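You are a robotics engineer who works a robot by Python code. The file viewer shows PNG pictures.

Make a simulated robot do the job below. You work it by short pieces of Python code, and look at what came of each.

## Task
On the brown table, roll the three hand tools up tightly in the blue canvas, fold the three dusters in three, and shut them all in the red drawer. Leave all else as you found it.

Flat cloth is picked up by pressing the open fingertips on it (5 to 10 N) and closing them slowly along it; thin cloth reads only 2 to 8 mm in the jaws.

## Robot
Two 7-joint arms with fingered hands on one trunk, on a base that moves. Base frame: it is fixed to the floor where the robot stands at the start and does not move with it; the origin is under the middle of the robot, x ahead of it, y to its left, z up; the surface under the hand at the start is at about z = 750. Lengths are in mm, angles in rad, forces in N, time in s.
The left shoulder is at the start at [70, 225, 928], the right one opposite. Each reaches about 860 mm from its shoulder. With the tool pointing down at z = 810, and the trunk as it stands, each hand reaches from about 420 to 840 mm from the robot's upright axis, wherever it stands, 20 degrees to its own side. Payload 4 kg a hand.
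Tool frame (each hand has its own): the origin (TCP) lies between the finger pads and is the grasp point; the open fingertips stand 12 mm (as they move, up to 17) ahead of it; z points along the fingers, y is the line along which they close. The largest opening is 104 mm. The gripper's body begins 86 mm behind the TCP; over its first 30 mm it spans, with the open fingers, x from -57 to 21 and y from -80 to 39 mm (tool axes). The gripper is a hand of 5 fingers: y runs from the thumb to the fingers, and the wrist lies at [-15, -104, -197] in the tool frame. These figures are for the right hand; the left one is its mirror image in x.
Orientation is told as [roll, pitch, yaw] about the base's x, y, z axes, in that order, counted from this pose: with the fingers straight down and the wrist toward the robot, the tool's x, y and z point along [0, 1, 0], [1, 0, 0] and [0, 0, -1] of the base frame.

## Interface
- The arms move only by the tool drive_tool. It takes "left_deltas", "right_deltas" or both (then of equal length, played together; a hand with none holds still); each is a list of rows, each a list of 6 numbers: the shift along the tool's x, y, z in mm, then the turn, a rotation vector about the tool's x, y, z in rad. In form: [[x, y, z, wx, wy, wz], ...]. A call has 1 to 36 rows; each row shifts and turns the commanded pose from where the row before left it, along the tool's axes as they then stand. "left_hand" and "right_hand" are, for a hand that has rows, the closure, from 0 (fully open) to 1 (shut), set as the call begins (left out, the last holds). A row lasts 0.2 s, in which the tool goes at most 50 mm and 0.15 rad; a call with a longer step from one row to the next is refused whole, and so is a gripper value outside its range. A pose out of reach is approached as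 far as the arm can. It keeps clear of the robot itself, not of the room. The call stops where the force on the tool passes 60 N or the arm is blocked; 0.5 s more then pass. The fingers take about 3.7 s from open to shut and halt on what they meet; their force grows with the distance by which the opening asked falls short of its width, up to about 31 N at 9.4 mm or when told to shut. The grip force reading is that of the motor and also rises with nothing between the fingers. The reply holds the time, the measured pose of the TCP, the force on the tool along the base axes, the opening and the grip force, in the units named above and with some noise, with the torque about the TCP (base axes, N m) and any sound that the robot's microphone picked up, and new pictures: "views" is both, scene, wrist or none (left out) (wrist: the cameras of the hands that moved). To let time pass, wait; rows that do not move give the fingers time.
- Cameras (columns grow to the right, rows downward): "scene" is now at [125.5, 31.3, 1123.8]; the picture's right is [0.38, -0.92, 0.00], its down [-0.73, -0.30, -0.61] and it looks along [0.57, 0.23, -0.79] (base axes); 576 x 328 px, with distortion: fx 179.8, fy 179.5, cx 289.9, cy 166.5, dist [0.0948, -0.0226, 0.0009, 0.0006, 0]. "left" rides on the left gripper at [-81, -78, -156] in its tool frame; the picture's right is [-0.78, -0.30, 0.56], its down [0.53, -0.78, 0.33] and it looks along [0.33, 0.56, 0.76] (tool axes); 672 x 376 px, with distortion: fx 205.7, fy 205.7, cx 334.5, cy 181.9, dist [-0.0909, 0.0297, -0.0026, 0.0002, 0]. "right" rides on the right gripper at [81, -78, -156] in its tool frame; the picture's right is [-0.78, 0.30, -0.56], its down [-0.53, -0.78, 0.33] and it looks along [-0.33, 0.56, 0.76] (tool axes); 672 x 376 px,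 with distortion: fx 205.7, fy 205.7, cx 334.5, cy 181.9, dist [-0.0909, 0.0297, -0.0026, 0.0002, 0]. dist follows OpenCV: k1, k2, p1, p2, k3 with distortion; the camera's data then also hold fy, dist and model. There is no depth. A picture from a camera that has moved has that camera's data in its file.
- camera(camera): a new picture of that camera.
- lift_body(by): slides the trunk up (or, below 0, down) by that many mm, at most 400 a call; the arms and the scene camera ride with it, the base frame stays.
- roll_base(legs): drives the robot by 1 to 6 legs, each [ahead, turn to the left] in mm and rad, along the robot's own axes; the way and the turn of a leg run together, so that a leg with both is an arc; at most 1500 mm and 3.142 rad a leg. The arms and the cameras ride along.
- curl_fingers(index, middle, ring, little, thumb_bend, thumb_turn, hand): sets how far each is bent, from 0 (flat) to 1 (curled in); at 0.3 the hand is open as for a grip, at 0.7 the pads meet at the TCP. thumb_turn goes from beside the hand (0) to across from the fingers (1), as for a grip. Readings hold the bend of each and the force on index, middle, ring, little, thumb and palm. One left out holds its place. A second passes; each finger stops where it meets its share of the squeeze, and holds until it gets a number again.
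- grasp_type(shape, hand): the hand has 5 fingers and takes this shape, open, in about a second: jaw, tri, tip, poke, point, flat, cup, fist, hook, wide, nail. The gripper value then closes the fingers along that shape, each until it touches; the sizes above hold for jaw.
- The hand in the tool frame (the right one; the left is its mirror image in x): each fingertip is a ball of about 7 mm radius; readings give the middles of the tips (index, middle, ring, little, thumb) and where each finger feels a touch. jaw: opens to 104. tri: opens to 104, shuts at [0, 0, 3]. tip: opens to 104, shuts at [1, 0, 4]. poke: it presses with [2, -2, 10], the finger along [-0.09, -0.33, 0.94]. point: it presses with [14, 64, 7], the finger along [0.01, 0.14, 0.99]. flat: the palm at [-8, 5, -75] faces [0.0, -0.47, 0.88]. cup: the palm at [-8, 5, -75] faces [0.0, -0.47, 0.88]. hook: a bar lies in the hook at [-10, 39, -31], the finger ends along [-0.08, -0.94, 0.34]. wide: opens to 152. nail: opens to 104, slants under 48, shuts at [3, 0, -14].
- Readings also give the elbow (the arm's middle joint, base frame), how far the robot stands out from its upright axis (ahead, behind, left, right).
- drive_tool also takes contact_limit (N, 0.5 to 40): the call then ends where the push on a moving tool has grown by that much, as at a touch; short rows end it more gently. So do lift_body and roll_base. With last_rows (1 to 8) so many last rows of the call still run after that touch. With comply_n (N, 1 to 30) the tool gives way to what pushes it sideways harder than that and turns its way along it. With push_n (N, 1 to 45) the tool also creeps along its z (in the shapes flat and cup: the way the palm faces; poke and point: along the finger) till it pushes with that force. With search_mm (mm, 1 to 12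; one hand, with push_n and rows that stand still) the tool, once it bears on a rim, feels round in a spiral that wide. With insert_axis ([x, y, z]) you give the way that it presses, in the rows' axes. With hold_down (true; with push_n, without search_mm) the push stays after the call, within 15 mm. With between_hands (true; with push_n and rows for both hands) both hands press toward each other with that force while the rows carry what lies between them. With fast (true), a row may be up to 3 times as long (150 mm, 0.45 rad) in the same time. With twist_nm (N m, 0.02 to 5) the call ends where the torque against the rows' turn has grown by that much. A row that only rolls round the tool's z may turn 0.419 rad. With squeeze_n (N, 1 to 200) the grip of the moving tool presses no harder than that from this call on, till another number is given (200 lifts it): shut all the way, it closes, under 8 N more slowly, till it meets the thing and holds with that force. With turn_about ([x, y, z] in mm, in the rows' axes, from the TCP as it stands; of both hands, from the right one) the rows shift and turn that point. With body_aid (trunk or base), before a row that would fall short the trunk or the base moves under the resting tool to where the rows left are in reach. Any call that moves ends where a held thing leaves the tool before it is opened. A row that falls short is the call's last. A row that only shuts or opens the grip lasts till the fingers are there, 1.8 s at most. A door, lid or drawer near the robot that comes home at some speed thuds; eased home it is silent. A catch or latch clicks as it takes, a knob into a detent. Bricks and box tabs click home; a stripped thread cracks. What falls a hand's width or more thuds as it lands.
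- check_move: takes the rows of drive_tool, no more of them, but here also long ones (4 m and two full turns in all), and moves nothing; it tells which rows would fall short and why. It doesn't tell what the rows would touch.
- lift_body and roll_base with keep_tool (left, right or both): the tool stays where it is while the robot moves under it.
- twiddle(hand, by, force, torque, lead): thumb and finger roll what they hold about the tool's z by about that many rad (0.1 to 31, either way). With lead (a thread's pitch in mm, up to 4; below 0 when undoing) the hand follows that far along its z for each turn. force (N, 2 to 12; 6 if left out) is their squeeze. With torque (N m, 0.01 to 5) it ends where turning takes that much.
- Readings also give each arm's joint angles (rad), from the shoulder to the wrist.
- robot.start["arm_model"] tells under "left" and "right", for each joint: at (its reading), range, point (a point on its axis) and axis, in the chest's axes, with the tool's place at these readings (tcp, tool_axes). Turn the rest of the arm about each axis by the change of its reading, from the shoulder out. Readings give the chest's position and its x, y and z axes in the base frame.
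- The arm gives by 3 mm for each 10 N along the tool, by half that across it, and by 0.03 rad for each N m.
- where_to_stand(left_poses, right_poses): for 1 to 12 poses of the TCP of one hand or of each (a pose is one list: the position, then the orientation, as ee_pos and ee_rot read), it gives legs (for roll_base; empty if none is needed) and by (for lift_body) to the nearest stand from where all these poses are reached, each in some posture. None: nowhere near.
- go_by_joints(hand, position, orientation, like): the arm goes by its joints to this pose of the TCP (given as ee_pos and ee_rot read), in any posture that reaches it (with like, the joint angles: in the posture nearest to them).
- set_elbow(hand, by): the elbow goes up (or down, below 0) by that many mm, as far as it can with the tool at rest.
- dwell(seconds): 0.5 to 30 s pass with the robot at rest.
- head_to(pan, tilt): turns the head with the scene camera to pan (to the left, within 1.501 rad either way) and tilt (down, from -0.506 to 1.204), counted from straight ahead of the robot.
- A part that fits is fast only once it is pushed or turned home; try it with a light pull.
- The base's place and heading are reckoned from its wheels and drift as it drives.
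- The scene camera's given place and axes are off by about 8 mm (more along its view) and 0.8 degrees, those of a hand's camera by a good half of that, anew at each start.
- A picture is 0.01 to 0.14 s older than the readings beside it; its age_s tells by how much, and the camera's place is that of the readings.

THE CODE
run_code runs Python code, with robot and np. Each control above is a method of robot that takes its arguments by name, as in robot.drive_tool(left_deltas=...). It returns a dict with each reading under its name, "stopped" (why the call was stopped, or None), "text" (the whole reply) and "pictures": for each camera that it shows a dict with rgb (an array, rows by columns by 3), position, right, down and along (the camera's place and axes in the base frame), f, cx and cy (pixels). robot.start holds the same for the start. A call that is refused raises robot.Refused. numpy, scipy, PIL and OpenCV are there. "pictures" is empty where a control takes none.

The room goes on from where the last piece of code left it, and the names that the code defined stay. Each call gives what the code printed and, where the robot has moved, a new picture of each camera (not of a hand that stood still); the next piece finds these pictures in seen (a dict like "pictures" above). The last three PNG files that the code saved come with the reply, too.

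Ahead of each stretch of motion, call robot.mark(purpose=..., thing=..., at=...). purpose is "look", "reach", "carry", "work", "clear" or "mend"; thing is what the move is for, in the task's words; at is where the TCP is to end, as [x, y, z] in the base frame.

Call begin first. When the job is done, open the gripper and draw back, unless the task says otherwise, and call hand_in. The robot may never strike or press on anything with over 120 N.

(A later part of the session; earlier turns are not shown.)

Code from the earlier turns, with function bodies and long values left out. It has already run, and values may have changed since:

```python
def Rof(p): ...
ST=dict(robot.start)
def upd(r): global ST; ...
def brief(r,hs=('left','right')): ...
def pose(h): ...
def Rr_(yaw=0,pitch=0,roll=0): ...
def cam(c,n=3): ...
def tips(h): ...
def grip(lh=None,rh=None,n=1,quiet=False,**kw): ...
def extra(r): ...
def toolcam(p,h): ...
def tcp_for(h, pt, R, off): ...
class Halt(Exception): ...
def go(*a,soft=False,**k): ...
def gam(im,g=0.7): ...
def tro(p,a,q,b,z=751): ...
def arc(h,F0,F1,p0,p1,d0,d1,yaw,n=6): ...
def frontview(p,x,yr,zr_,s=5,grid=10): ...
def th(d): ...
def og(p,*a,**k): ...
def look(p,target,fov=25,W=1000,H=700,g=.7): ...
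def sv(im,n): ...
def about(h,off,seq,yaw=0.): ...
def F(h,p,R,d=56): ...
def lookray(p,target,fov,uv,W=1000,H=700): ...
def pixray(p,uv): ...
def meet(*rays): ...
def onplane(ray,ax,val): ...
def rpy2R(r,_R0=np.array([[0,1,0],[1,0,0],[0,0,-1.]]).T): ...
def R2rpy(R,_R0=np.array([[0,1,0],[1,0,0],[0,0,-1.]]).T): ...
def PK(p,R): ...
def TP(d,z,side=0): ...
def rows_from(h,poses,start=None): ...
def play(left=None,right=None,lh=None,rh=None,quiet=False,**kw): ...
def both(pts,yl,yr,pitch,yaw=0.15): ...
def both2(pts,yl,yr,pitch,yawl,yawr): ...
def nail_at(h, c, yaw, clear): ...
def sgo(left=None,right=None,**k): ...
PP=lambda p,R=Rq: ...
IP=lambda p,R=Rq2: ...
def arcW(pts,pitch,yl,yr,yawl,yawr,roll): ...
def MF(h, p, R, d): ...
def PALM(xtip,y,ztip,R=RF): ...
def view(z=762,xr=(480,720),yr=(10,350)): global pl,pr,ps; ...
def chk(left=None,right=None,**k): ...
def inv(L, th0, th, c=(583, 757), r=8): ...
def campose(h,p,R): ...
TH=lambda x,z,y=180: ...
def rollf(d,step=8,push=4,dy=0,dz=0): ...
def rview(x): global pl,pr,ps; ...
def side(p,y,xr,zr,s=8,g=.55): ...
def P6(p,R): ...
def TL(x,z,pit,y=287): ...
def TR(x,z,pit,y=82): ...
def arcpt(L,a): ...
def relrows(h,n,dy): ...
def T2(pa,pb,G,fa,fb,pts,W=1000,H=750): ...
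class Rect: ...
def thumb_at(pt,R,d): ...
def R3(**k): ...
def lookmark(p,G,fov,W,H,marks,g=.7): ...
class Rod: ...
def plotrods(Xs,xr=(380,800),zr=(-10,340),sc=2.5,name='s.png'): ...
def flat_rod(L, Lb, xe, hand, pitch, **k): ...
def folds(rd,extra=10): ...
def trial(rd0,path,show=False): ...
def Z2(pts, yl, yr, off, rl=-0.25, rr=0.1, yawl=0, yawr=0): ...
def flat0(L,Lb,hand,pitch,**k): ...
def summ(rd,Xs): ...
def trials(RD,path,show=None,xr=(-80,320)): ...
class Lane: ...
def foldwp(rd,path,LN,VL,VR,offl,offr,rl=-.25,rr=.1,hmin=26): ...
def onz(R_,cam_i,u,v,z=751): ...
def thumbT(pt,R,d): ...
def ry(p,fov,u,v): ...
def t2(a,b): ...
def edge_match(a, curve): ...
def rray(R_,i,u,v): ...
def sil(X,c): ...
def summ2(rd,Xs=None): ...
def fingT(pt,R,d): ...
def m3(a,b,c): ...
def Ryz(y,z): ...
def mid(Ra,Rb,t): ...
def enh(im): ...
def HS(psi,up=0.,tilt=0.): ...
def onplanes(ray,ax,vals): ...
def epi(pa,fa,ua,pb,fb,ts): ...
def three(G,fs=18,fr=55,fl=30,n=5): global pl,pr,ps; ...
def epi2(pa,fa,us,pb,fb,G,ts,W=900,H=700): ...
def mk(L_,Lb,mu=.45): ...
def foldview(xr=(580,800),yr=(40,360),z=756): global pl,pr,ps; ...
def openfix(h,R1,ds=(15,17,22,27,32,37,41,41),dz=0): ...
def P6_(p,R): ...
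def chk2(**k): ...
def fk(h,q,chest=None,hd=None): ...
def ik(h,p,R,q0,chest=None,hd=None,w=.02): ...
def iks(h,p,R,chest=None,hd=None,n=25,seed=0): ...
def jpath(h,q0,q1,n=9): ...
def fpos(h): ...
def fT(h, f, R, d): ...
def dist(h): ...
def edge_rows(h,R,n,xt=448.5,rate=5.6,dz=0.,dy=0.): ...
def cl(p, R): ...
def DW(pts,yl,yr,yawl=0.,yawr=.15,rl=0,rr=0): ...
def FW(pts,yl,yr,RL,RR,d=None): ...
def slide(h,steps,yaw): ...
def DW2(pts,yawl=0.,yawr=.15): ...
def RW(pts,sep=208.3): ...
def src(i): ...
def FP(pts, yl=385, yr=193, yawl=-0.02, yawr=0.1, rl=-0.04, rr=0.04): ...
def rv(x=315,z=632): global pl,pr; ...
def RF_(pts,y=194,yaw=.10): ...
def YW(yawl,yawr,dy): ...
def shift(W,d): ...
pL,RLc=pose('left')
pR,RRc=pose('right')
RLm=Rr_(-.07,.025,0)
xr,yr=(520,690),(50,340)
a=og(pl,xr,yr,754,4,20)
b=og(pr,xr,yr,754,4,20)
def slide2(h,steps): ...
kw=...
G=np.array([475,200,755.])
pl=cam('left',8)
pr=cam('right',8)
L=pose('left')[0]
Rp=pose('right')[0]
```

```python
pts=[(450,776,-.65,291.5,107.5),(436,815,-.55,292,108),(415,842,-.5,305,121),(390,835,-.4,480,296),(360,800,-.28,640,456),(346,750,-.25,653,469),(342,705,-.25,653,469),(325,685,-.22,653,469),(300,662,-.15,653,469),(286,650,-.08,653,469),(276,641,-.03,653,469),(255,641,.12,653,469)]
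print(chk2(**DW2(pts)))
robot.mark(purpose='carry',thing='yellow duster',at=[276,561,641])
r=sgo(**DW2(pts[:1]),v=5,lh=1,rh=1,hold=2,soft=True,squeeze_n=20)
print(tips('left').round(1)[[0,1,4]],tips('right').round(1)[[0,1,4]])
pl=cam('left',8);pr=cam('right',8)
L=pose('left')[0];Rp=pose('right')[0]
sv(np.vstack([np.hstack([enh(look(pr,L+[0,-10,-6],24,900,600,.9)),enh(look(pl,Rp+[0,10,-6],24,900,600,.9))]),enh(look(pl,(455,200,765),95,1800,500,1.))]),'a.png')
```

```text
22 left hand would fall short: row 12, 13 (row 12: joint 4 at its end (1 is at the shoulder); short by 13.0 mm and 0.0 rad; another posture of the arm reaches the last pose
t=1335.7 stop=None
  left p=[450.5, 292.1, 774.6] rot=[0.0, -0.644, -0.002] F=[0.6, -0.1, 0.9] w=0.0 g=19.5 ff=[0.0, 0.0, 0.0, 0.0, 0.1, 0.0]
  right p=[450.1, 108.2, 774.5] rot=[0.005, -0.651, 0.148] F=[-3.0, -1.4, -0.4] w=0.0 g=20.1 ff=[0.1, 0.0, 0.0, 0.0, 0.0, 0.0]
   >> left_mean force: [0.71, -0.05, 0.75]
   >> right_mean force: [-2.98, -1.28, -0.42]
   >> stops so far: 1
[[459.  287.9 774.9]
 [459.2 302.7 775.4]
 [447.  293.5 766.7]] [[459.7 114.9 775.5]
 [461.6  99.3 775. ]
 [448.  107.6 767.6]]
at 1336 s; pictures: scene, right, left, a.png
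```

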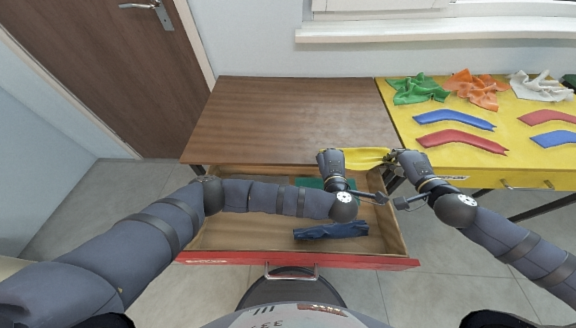

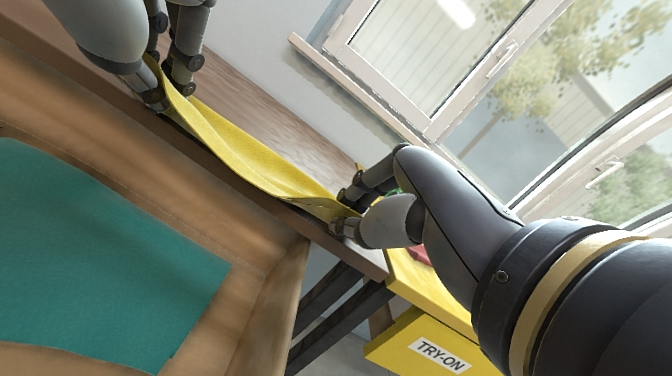

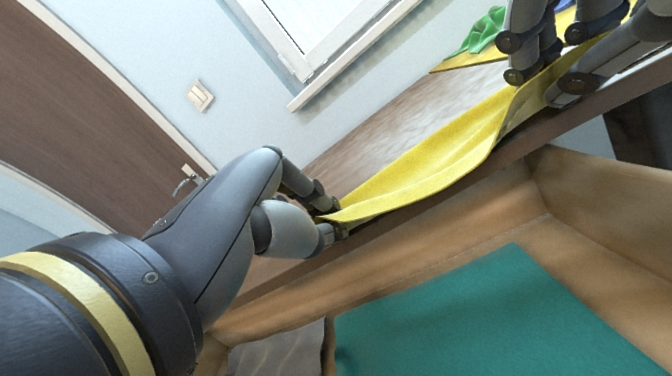

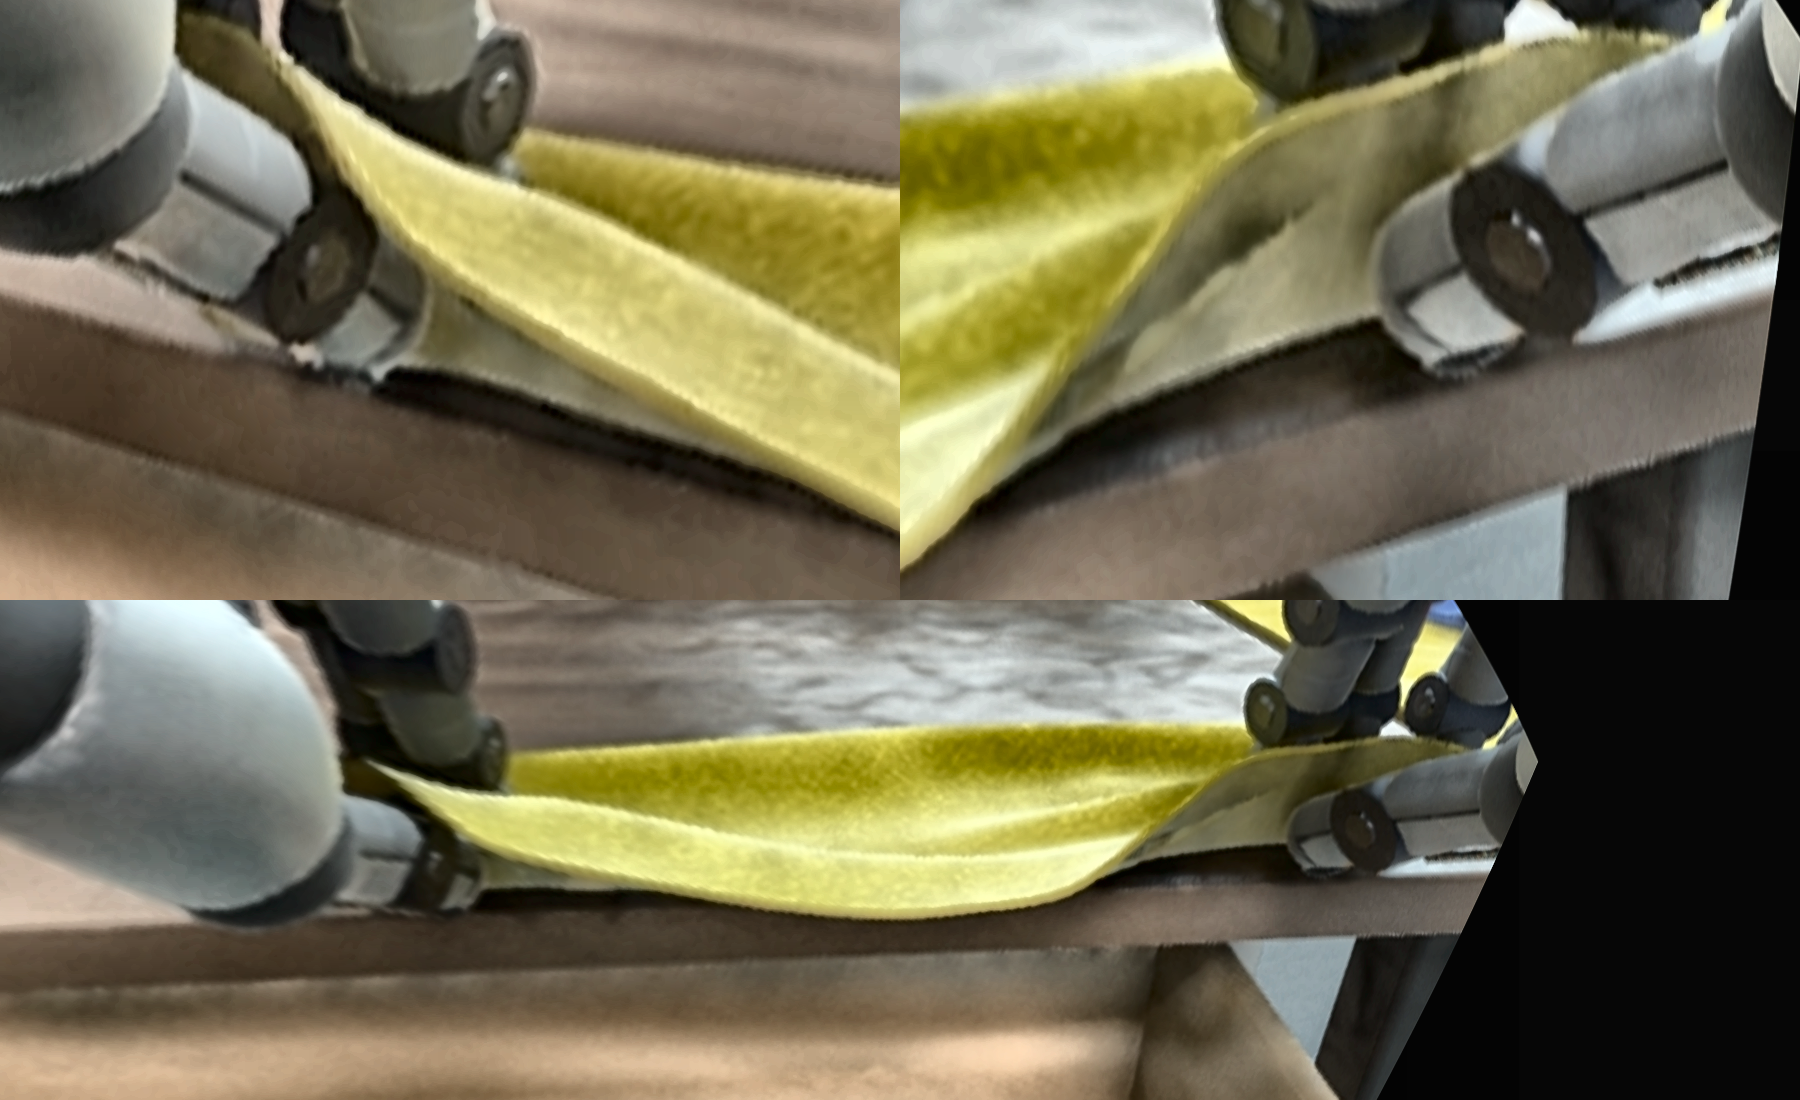

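```python
pts=[(436,815,-.55,292,108),(418,840,-.5,302,118),(412,828,-.42,470,286),(405,785,-.3,625,441),(378,748,-.25,653,469),(345,718,-.25,653,469)]
rest=[(342,705,-.25,653,469),(325,685,-.22,653,469),(300,662,-.15,653,469),(286,650,-.08,653,469),(276,641,-.03,653,469),(255,641,.12,653,469)]
c=chk2(v=20,**DW2(pts+rest));print(c)
if 'every row' in c:
    r=sgo(**DW2(pts[:2]),v=12,soft=True,quiet=True)
    r=sgo(**DW2(pts[2:]),v=22,soft=True)
    print(ST['left_elbow'],ST['right_elbow'])
    three((350,561,670),fs=35,fr=85,fl=85)
```

```text
41 every row is in reach
t=1343.2 stop=stopped in row 21 (right hand): the arm was blocked; the commanded pose is now the measured one
  left p=[395.8, 641.8, 770.9] rot=[-0.005, -0.277, 0.002] F=[1.7, -0.7, 0.7] w=0.0 g=20.2 ff=[0.0, 0.1, 0.1, 0.0, 0.0, 0.1]
  right p=[397.7, 456.2, 772.4] rot=[0.0, -0.284, 0.15] F=[-0.9, -1.5, 0.2] w=0.0 g=19.8 ff=[0.0, 0.1, 0.0, 0.0, 0.0, 0.0]
   >> the right forearm leant on something, up to 27 N
   >> stops so far: 2
[109.0, 933.0, 978.0] [174.0, 150.0, 791.0]
at 1345 s; pictures: scene, right, left, a.png
```

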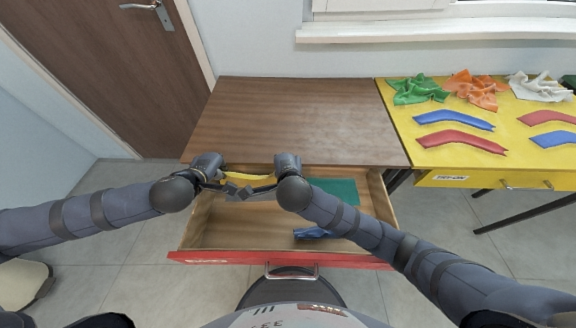

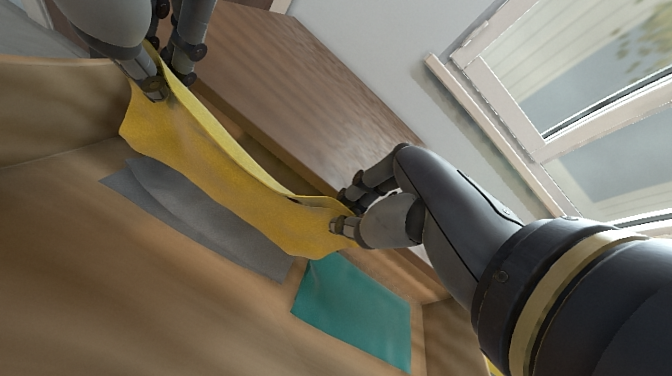

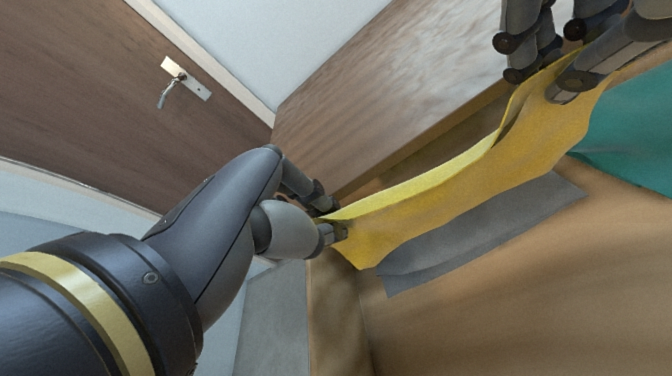

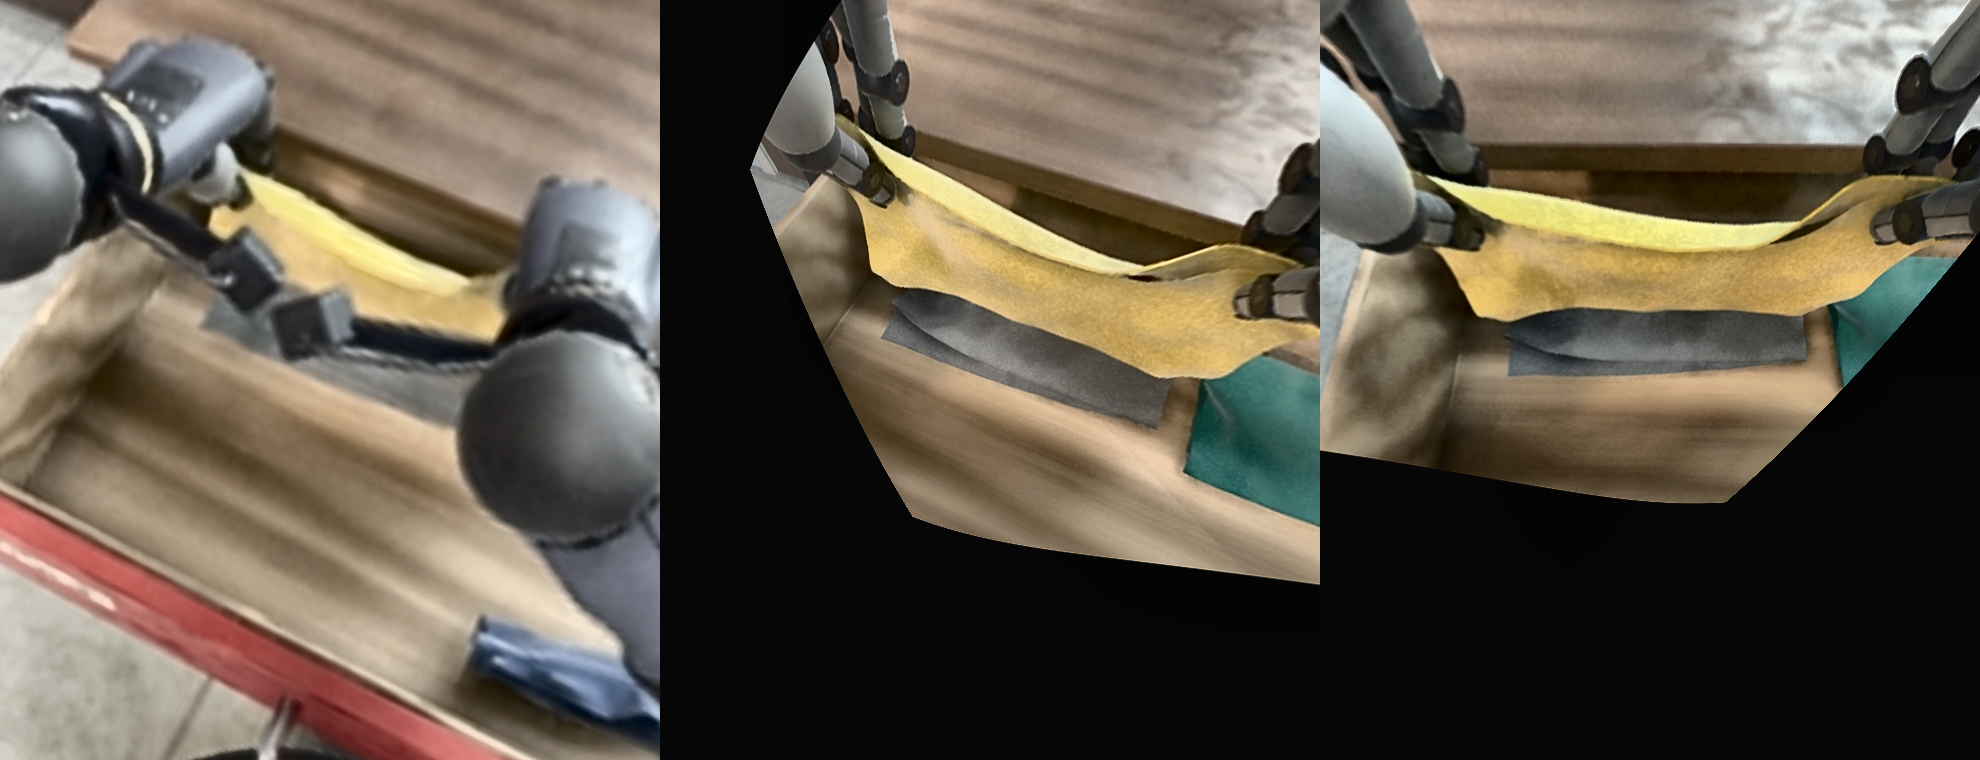

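```python
robot.mark(purpose='mend',thing='right elbow clear of the red drawer',at=[398,456,772])
r=upd(robot.set_elbow(hand='right',by=110));brief(r);extra(r);print(ST['right_elbow'])
r=upd(robot.lift_body(by=60,keep_tool='both'));brief(r);extra(r);print(ST['left_elbow'],ST['right_elbow'],ST['chest position'])
ps=cam('scene',6)
sv(og(ps,(100,520),(60,780),726,2,50),'a.png')
```

```text
t=1346.2 stop=None
  left p=[396.8, 641.0, 771.3] rot=[-0.003, -0.277, 0.002] F=[1.0, -0.3, 1.2] w=0.0 g=20.0 ff=[0.0, 0.1, 0.0, 0.0, 0.0, 0.0]
  right p=[399.0, 455.7, 772.5] rot=[0.0, -0.288, 0.147] F=[-3.0, -3.3, 1.4] w=0.0 g=19.9 ff=[0.0, 0.0, 0.1, 0.0, 0.1, 0.0]
   >> the right forearm leant on something, up to 17 N
   >> stops so far: 2
[288.0, 111.0, 903.0]
t=1348.1 stop=None
  left p=[396.9, 641.0, 770.9] rot=[-0.003, -0.277, 0.002] F=[1.5, 0.0, 1.0] w=0.0 g=20.3 ff=[0.1, 0.1, 0.1, 0.1, 0.0, 0.0]
  right p=[398.4, 455.8, 771.7] rot=[0.002, -0.284, 0.148] F=[-0.3, -1.4, -1.3] w=0.0 g=19.9 ff=[0.1, 0.0, 0.0, 0.0, 0.0, 0.0]
   >> stops so far: 2
[107.0, 924.0, 1014.0] [273.0, 108.0, 943.0] [-57.8, 409.3, 1140.3]
at 1349 s; pictures: scene, a.png
```

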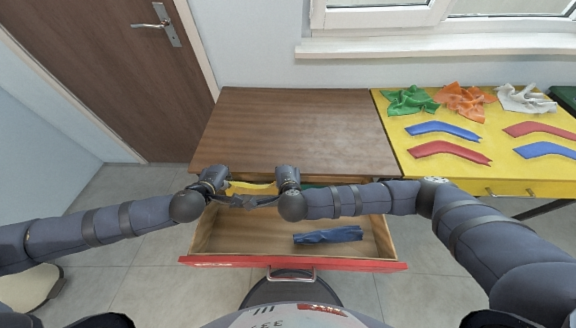

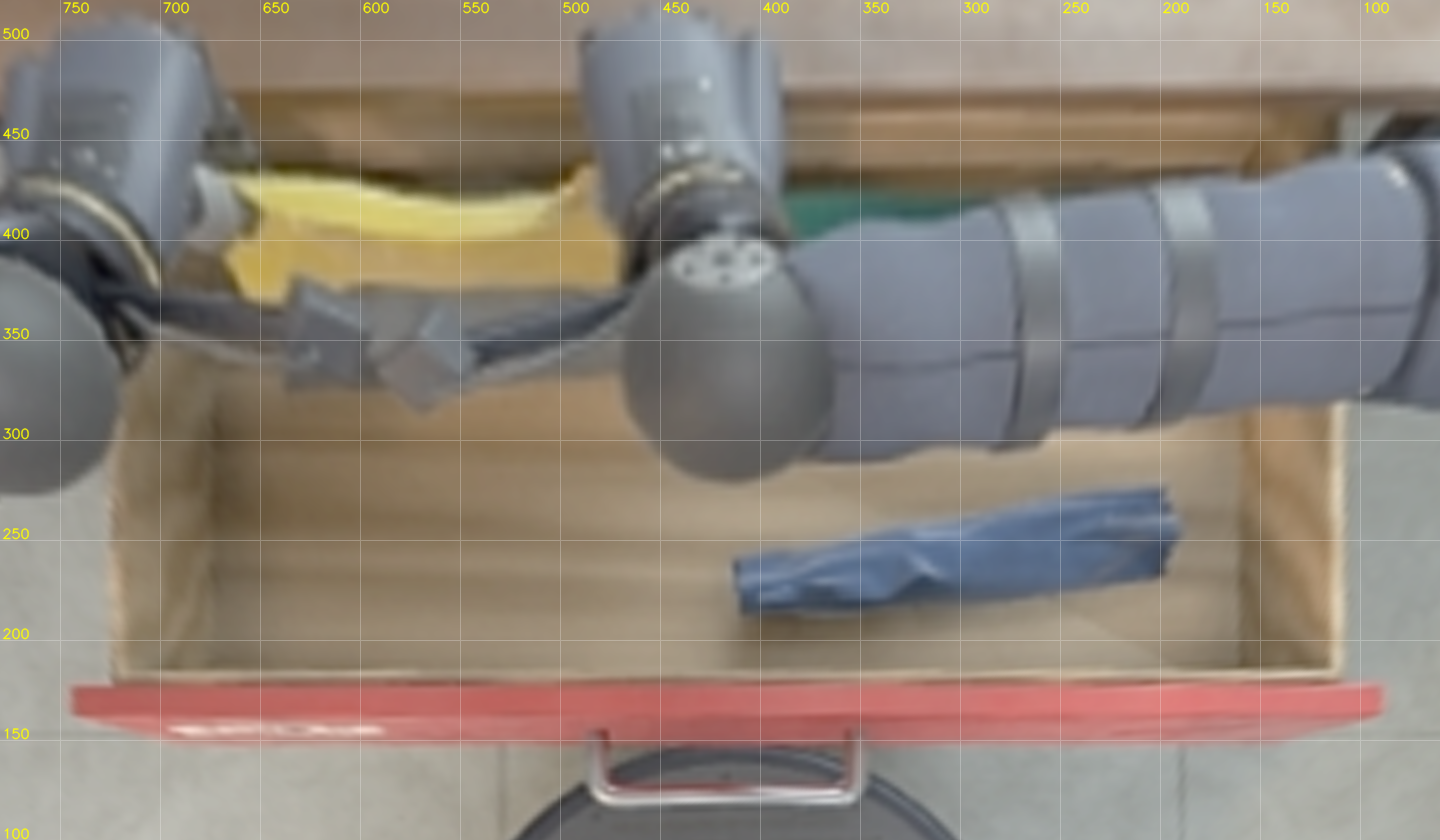

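```python
robot.mark(purpose='carry',thing='yellow duster',at=[276,561,641])
r=sgo(**DW2([(376,746,-.25,653,469)]),v=12,soft=True,quiet=True);print(r['stopped'],ST['left_elbow'],ST['right_elbow']);extra(r)
if ST['right_elbow'][2]>880 and not r['stopped']:
    r=sgo(**DW2([(345,716,-.25,653,469)]),v=12,soft=True);print(ST['left_elbow'],ST['right_elbow'])
pl=cam('left',8);pr=cam('right',8)
G=(352,561,660)
sv(np.vstack([look(pl,G,90,1500,700,1.),look(pr,G,90,1500,700,1.)]),'a.png')
```

```text
None [92.0, 929.0, 1014.0] [263.0, 123.0, 926.0]
   >> stops so far: 2
t=1352.4 stop=None
  left p=[345.1, 652.7, 715.4] rot=[-0.005, -0.25, 0.0] F=[2.1, 0.2, -0.2] w=0.0 g=19.8 ff=[0.0, 0.1, 0.0, 0.0, 0.0, 0.1]
  right p=[344.3, 469.2, 715.4] rot=[-0.002, -0.251, 0.148] F=[0.4, -0.4, -0.8] w=0.0 g=19.3 ff=[0.0, 0.0, 0.1, 0.1, 0.0, 0.0]
   >> stops so far: 2
[77.0, 929.0, 1004.0] [248.0, 127.0, 908.0]
at 1353 s; pictures: scene, right, left, a.png
```

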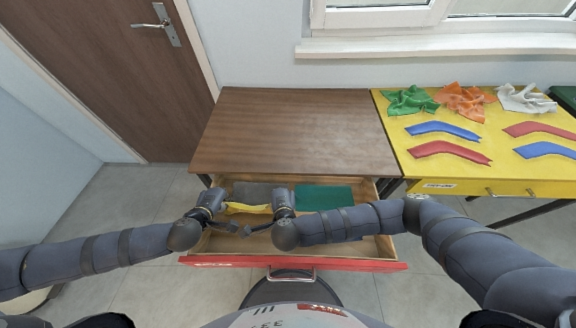

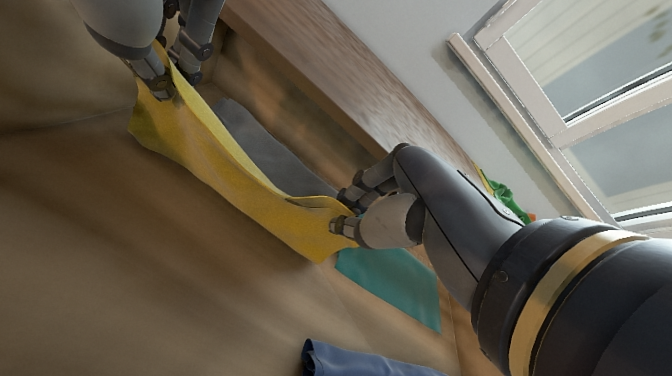

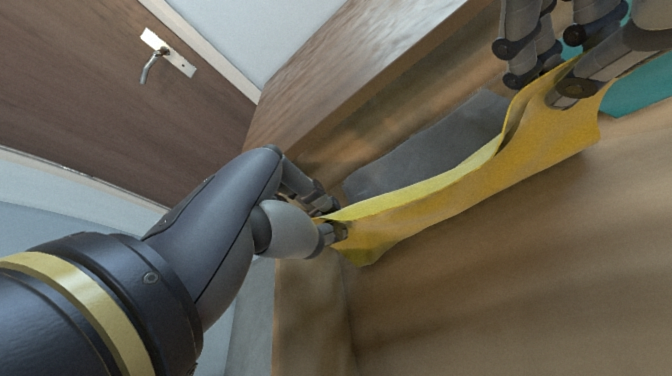

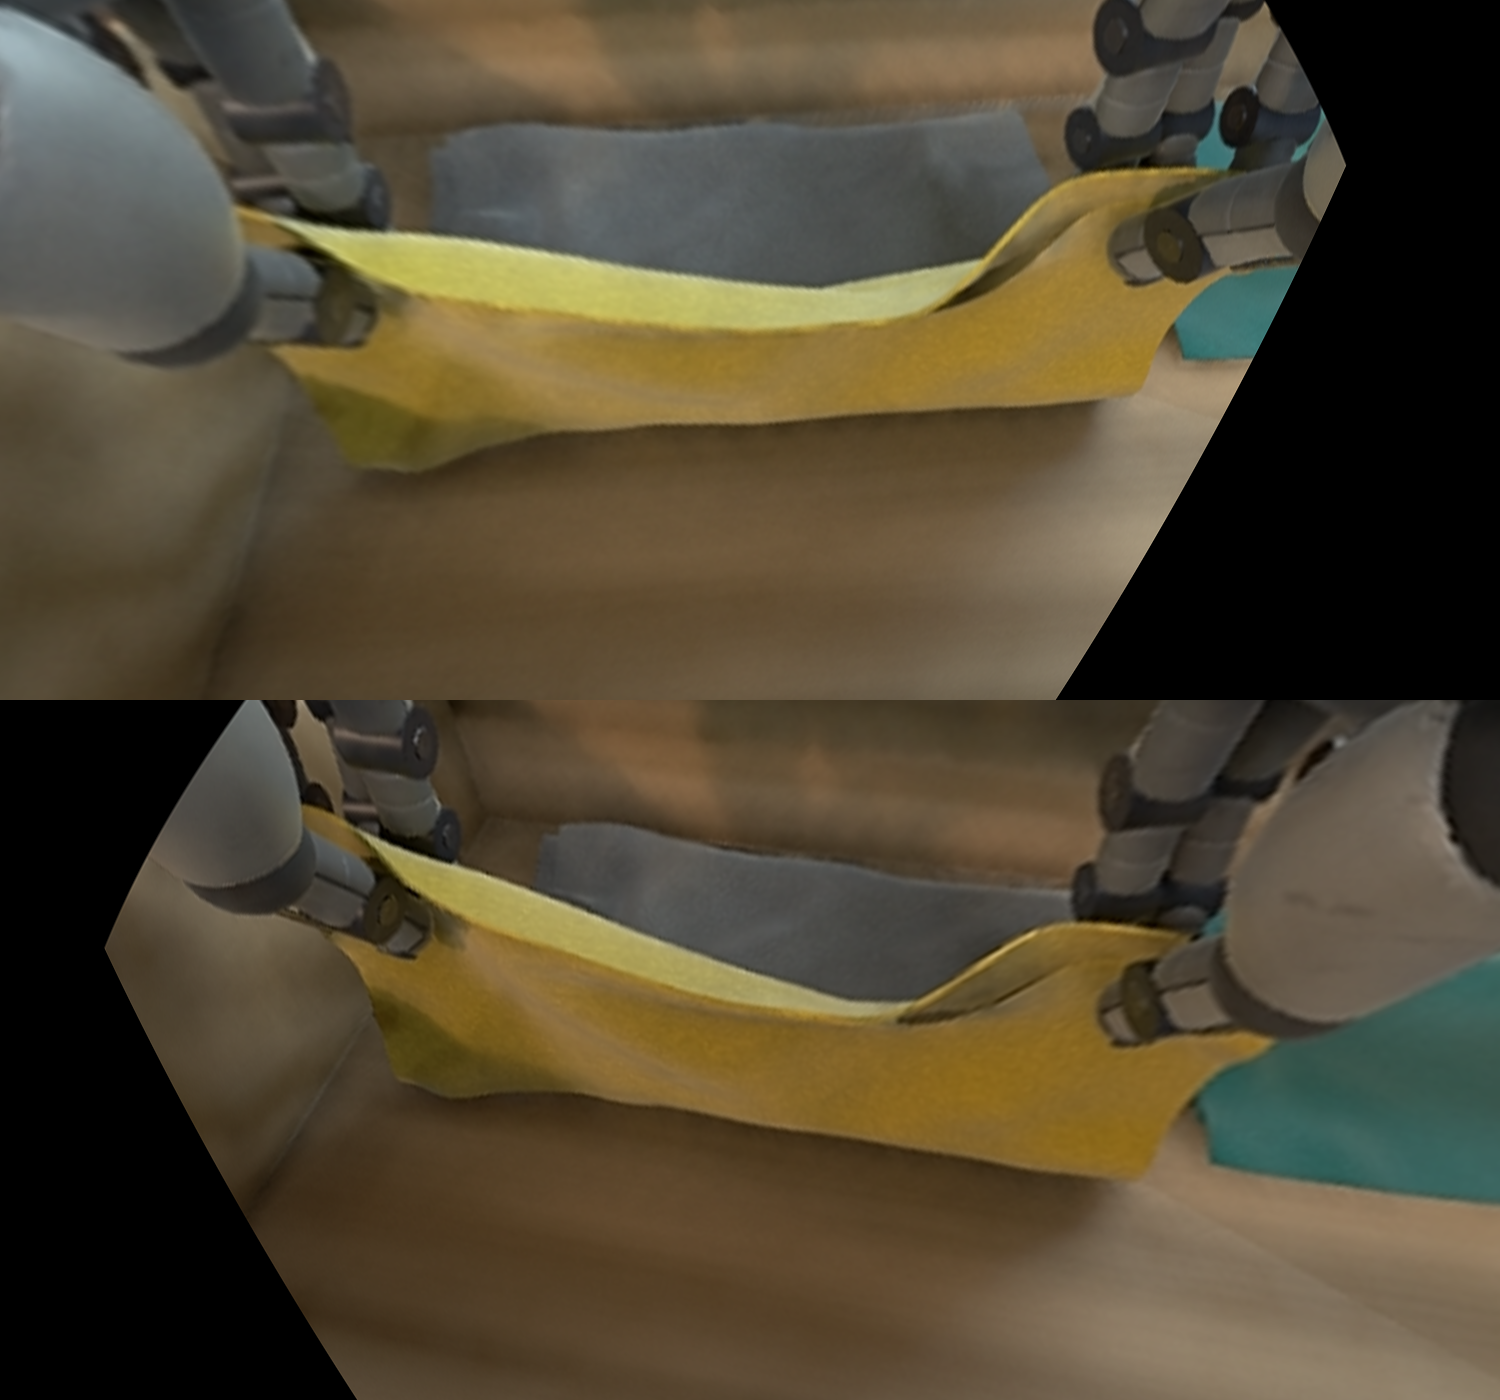

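```python
T2(pl,pr,G,90,90,{'rc':((1141,391),(1145,478)),'lc':((348,466),(401,380)),'lb':((415,471),(462,396))},1500,700)
for u in[(560,432),(750,424),(950,406)]:
    ray=lookray(pl,G,90,u,1500,700);print(u,[onplane(ray,2,z) for z in(625,630,635)])
print(cam('scene',1)['position'])
```

```text
rc [342.8 431.7 631.8] [0.9, 0.9]
lc [351.4 699.7 607.9] [1.5, 1.5]
lb [353.2 680.1 597.4] [2.8, 2.8]
(560, 432) [array([347.8, 624.2, 625. ]), array([345.3, 623. , 630. ]), array([342.7, 621.8, 635. ])]
(750, 424) [array([345. , 561.6, 625. ]), array([342.5, 561.9, 630. ]), array([340.1, 562.1, 635. ])]
(950, 406) [array([345.5, 494.1, 625. ]), array([343. , 495.9, 630. ]), array([340.6, 497.6, 635. ])]
[  78.18515046  418.49849781 1325.44116928]
at 1353 s; pictures: none, as the robot has not moved
```

```python
r=sgo(**DW2([(378,713,-.28,653,469),(374,705,-.28,653,469),(358,699,-.27,653,469),(342,692,-.25,653,469),(325,682,-.22,653,469)]),v=8,soft=True);print(ST['left_elbow'],ST['right_elbow'])
pl=cam('left',6);pr=cam('right',6)
G=(345,561,645)
sv(np.vstack([look(pl,G,90,1500,600,1.),look(pr,G,90,1500,600,1.)]),'a.png')
```

```text
t=1357.6 stop=None
  left p=[324.7, 652.8, 682.5] rot=[0.0, -0.218, 0.005] F=[0.0, 0.0, 0.3] w=0.0 g=19.9 ff=[0.0, 0.1, 0.0, 0.0, 0.1, 0.0]
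  right p=[325.5, 469.0, 682.6] rot=[0.005, -0.22, 0.155] F=[-0.9, -1.8, 0.2] w=0.0 g=19.9 ff=[0.1, 0.0, 0.1, 0.1, 0.0, 0.1]
   >> stops so far: 2
[73.0, 923.0, 991.0] [235.0, 127.0, 897.0]
at 1358 s; pictures: scene, right, left, a.png
```

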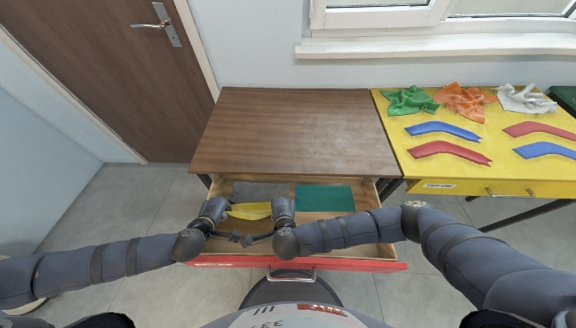

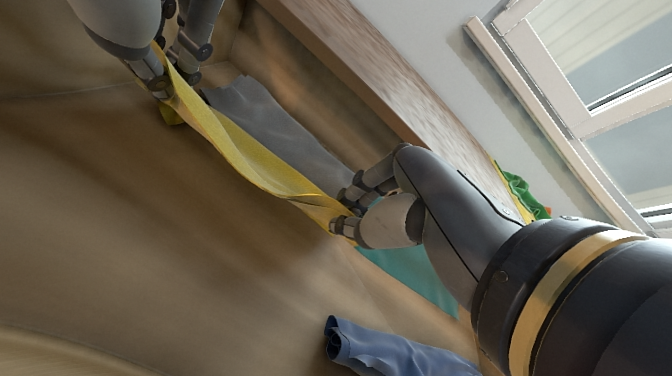

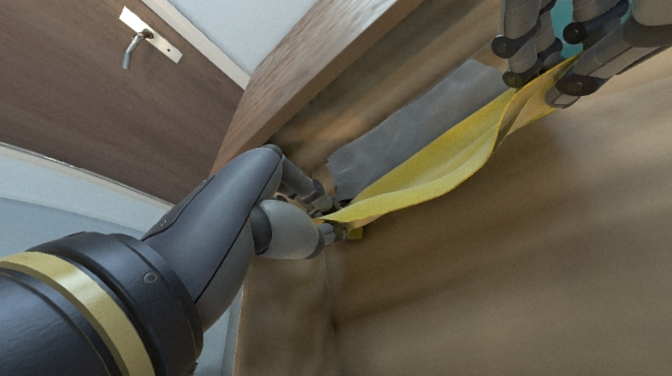

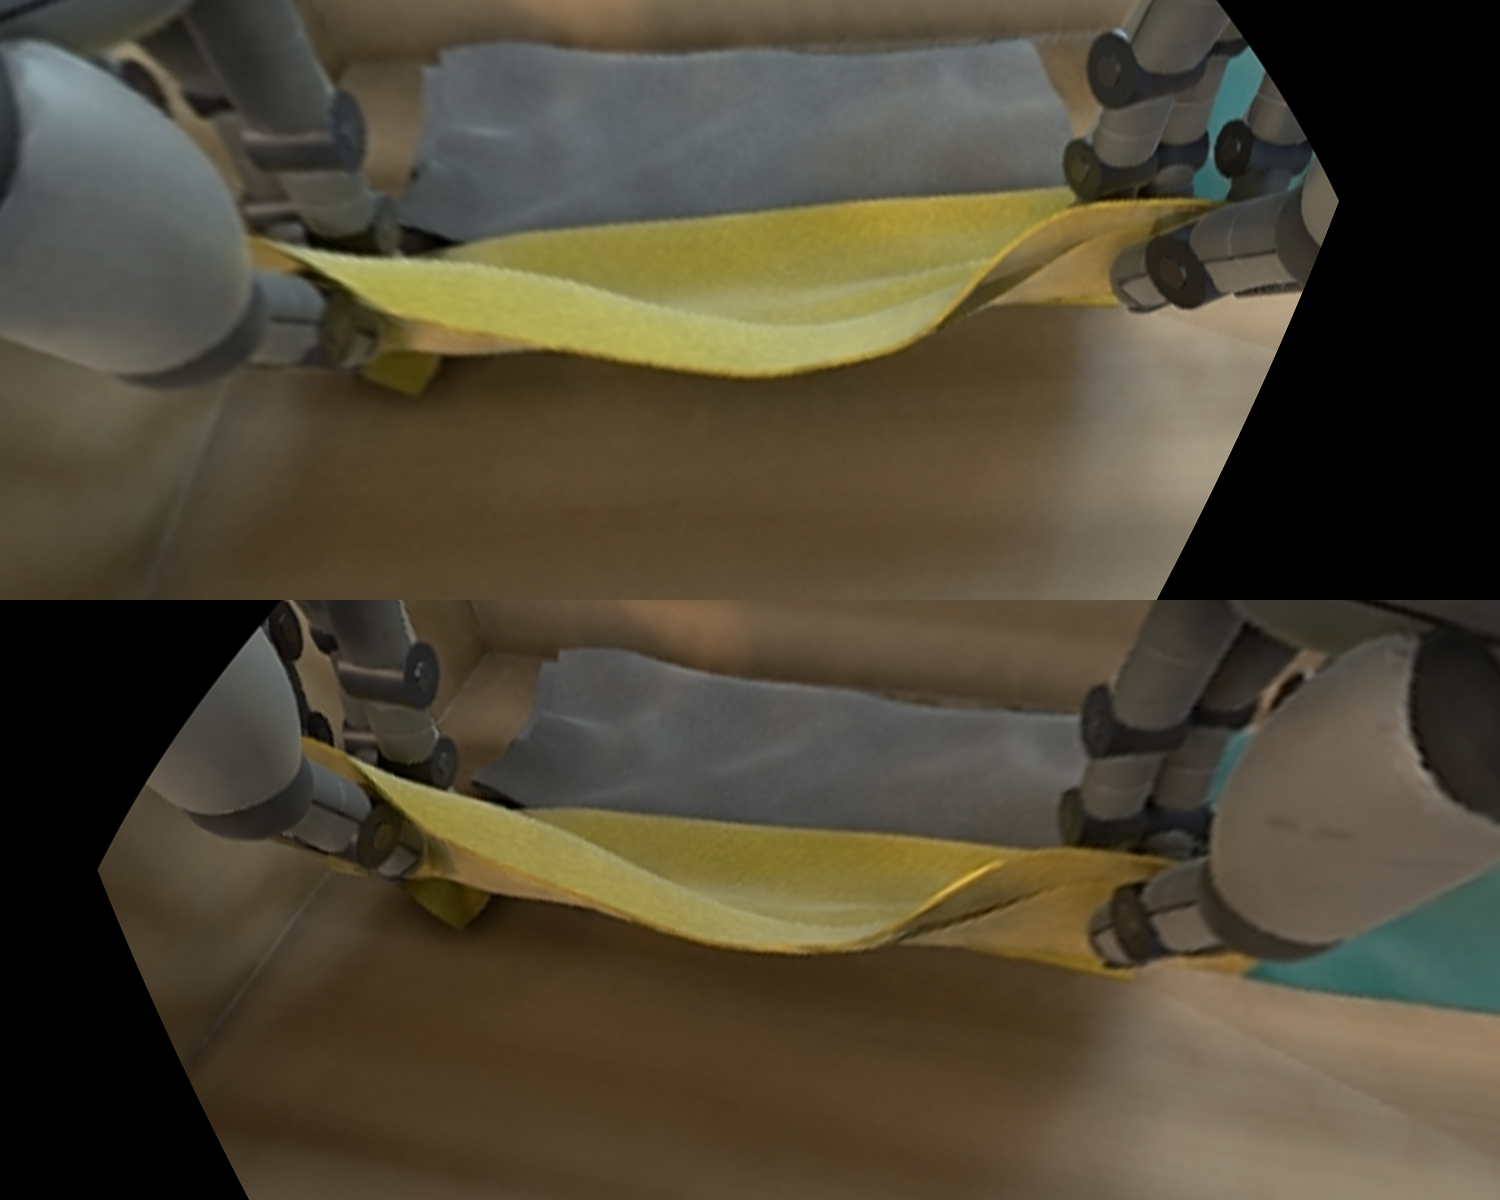

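```python
print('corner',onplane(lookray(pl,G,90,(416,395),1500,600),2,620),onplane(lookray(pr,G,90,(461,327),1500,600),2,620))
print('right bottom',onplane(lookray(pl,G,90,(1100,305),1500,600),2,620),'far',onplane(lookray(pl,G,90,(800,207),1500,600),2,628))
r=sgo(**DW2([(305,676,-.17,653,469),(285,668,-.1,653,469),(274,660,-.04,653,469)]),v=7,soft=True);print(ST['left_elbow'],ST['right_elbow'])
pl=cam('left',6);pr=cam('right',6)
G=(310,561,635)
sv(np.vstack([look(pl,G,90,1500,700,.9),look(pr,G,90,1500,700,.9)]),'a.png')
```

```text
corner [335.7 662.2 620. ] [337.1 659.4 620. ]
right bottom [352.5 446.  620. ] far [395.8 539.8 628. ]
t=1360.1 stop=None
  left p=[274.5, 653.3, 660.7] rot=[0.0, -0.042, -0.004] F=[1.5, -0.2, 0.4] w=0.0 g=20.2 ff=[0.0, 0.0, 0.0, 0.0, 0.0, 0.0]
  right p=[274.1, 468.9, 660.0] rot=[0.002, -0.038, 0.148] F=[0.3, -0.8, -1.1] w=0.0 g=20.0 ff=[0.0, 0.0, 0.1, 0.0, 0.0, 0.0]
   >> stops so far: 2
[69.0, 928.0, 998.0] [220.0, 132.0, 883.0]
at 1360 s; pictures: scene, right, left, a.png
```

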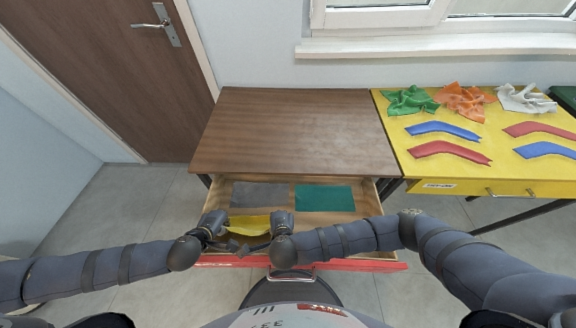

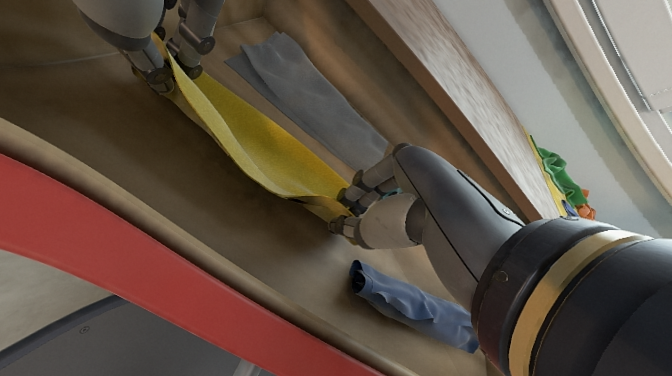

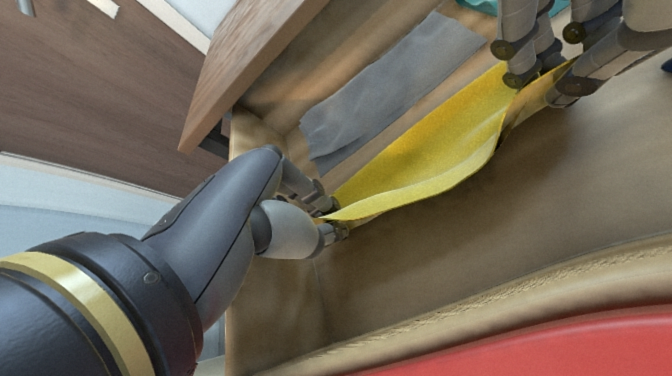

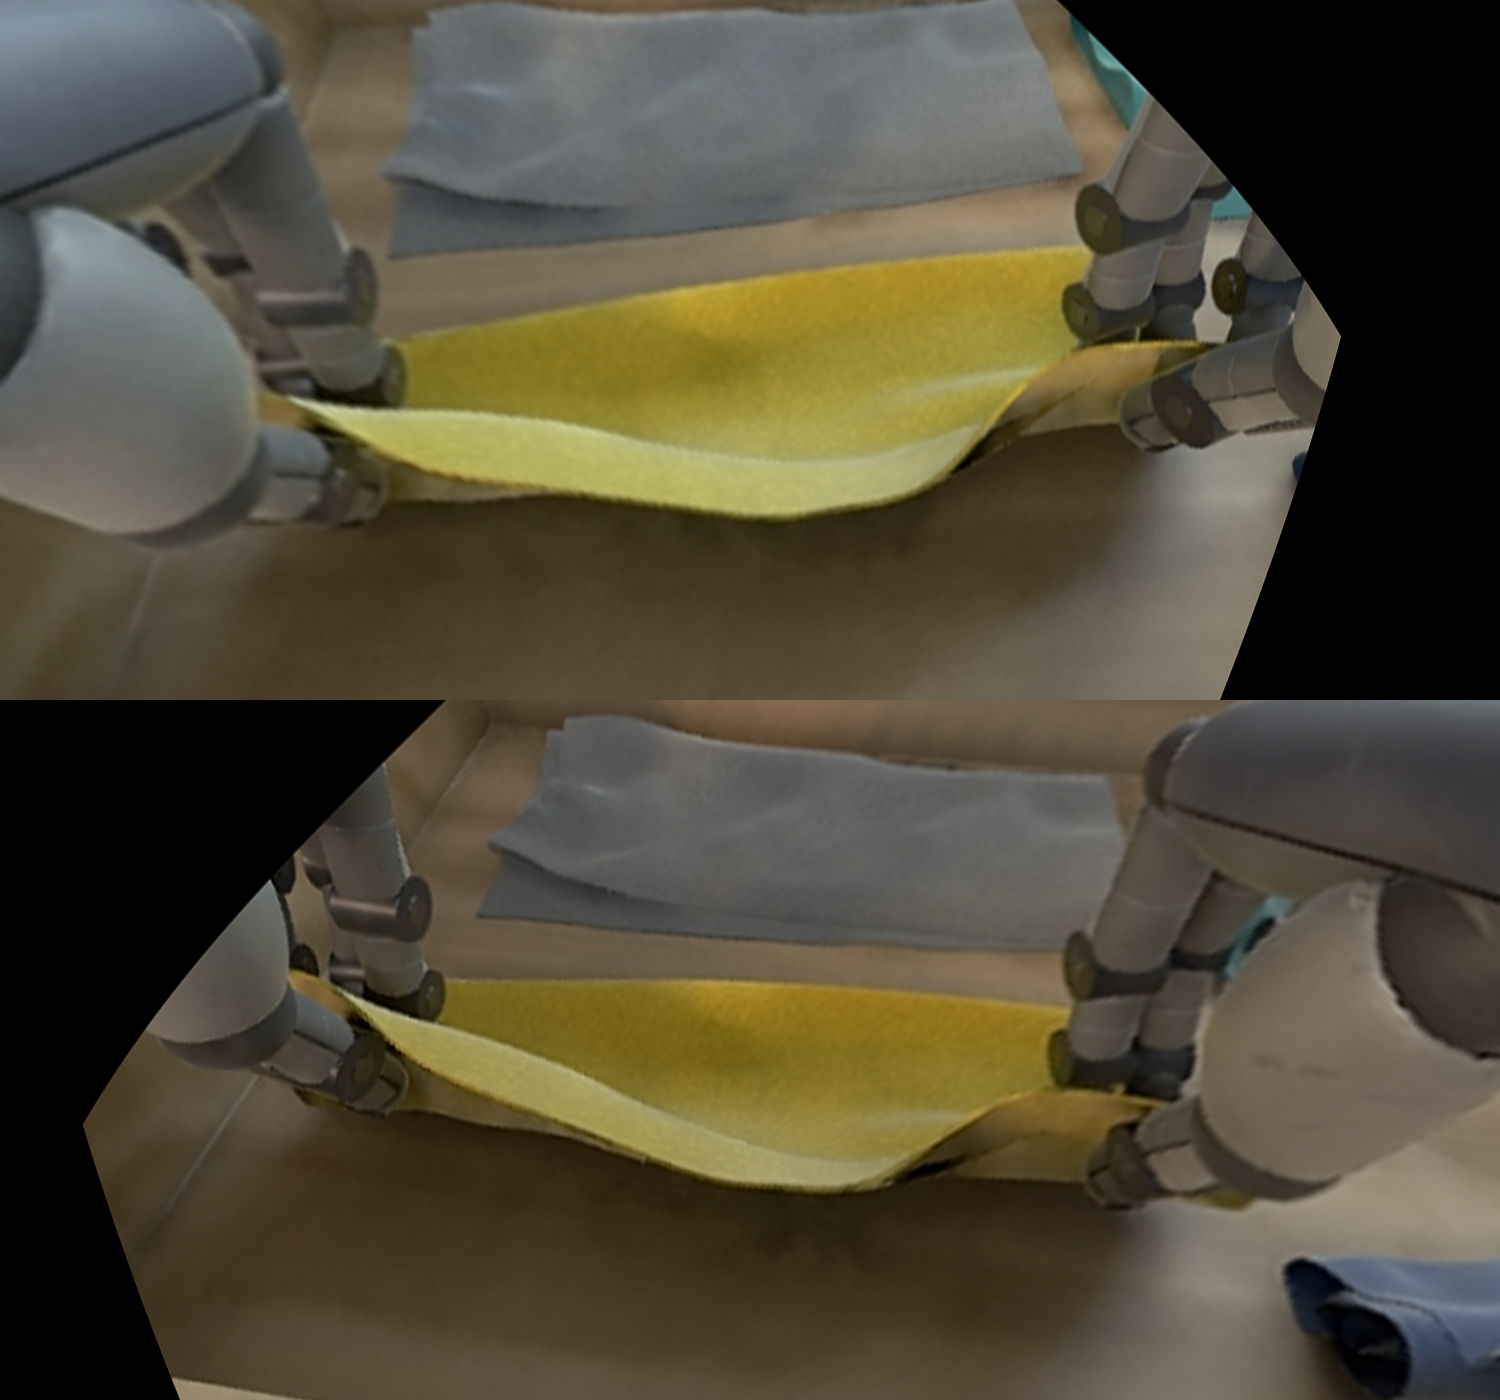

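```python
for u in[(420,341),(600,303),(800,268),(1070,247)]: print(onplane(lookray(pl,G,90,u,1500,700),2,626))
print(cl((271,653,642),Rr_(0,0,0)),cl((256,653,643),Rr_(0,.14,0)))
r=sgo(**DW2([(271,652,-.01,653,469),(271,641.5,0,653,469)]),v=6,soft=True);print(ST['left_elbow'],ST['right_elbow'])
print(tips('left').round(1)[[0,1,4]],tips('right').round(1))
pl=cam('left',6);pr=cam('right',6)
G=(295,561,630)
sv(np.vstack([look(pl,G,90,1500,700,.9),look(pr,G,90,1500,700,.9)]),'a.png')
```

```text
[328.6 659.1 626. ]
[337.8 605.3 626. ]
[345.8 541.4 626. ]
[346.1 451.9 626. ]
[3, 22, 59, 43] [7, 34, 73, 55]
t=1361.5 stop=None
  left p=[270.2, 653.2, 641.1] rot=[-0.002, 0.0, -0.003] F=[1.8, 0.0, 1.0] w=0.0 g=20.2 ff=[0.0, 0.1, 0.1, 0.0, 0.1, 0.0]
  right p=[270.8, 469.3, 641.4] rot=[0.0, 0.004, 0.15] F=[-2.3, -0.3, 1.3] w=0.0 g=20.4 ff=[0.1, 0.1, 0.0, 0.0, 0.1, 0.0]
   >> stops so far: 2
[71.0, 923.0, 990.0] [215.0, 134.0, 879.0]
[[276.2 649.6 635.5]
 [277.6 663.8 636.5]
 [262.7 654.6 636.9]] [[279.  475.3 637. ]
 [278.1 459.2 636.1]
 [276.1 442.  641.4]
 [279.3 428.5 653.7]
 [265.  468.1 637.2]]
at 1362 s; pictures: scene, right, left, a.png
```

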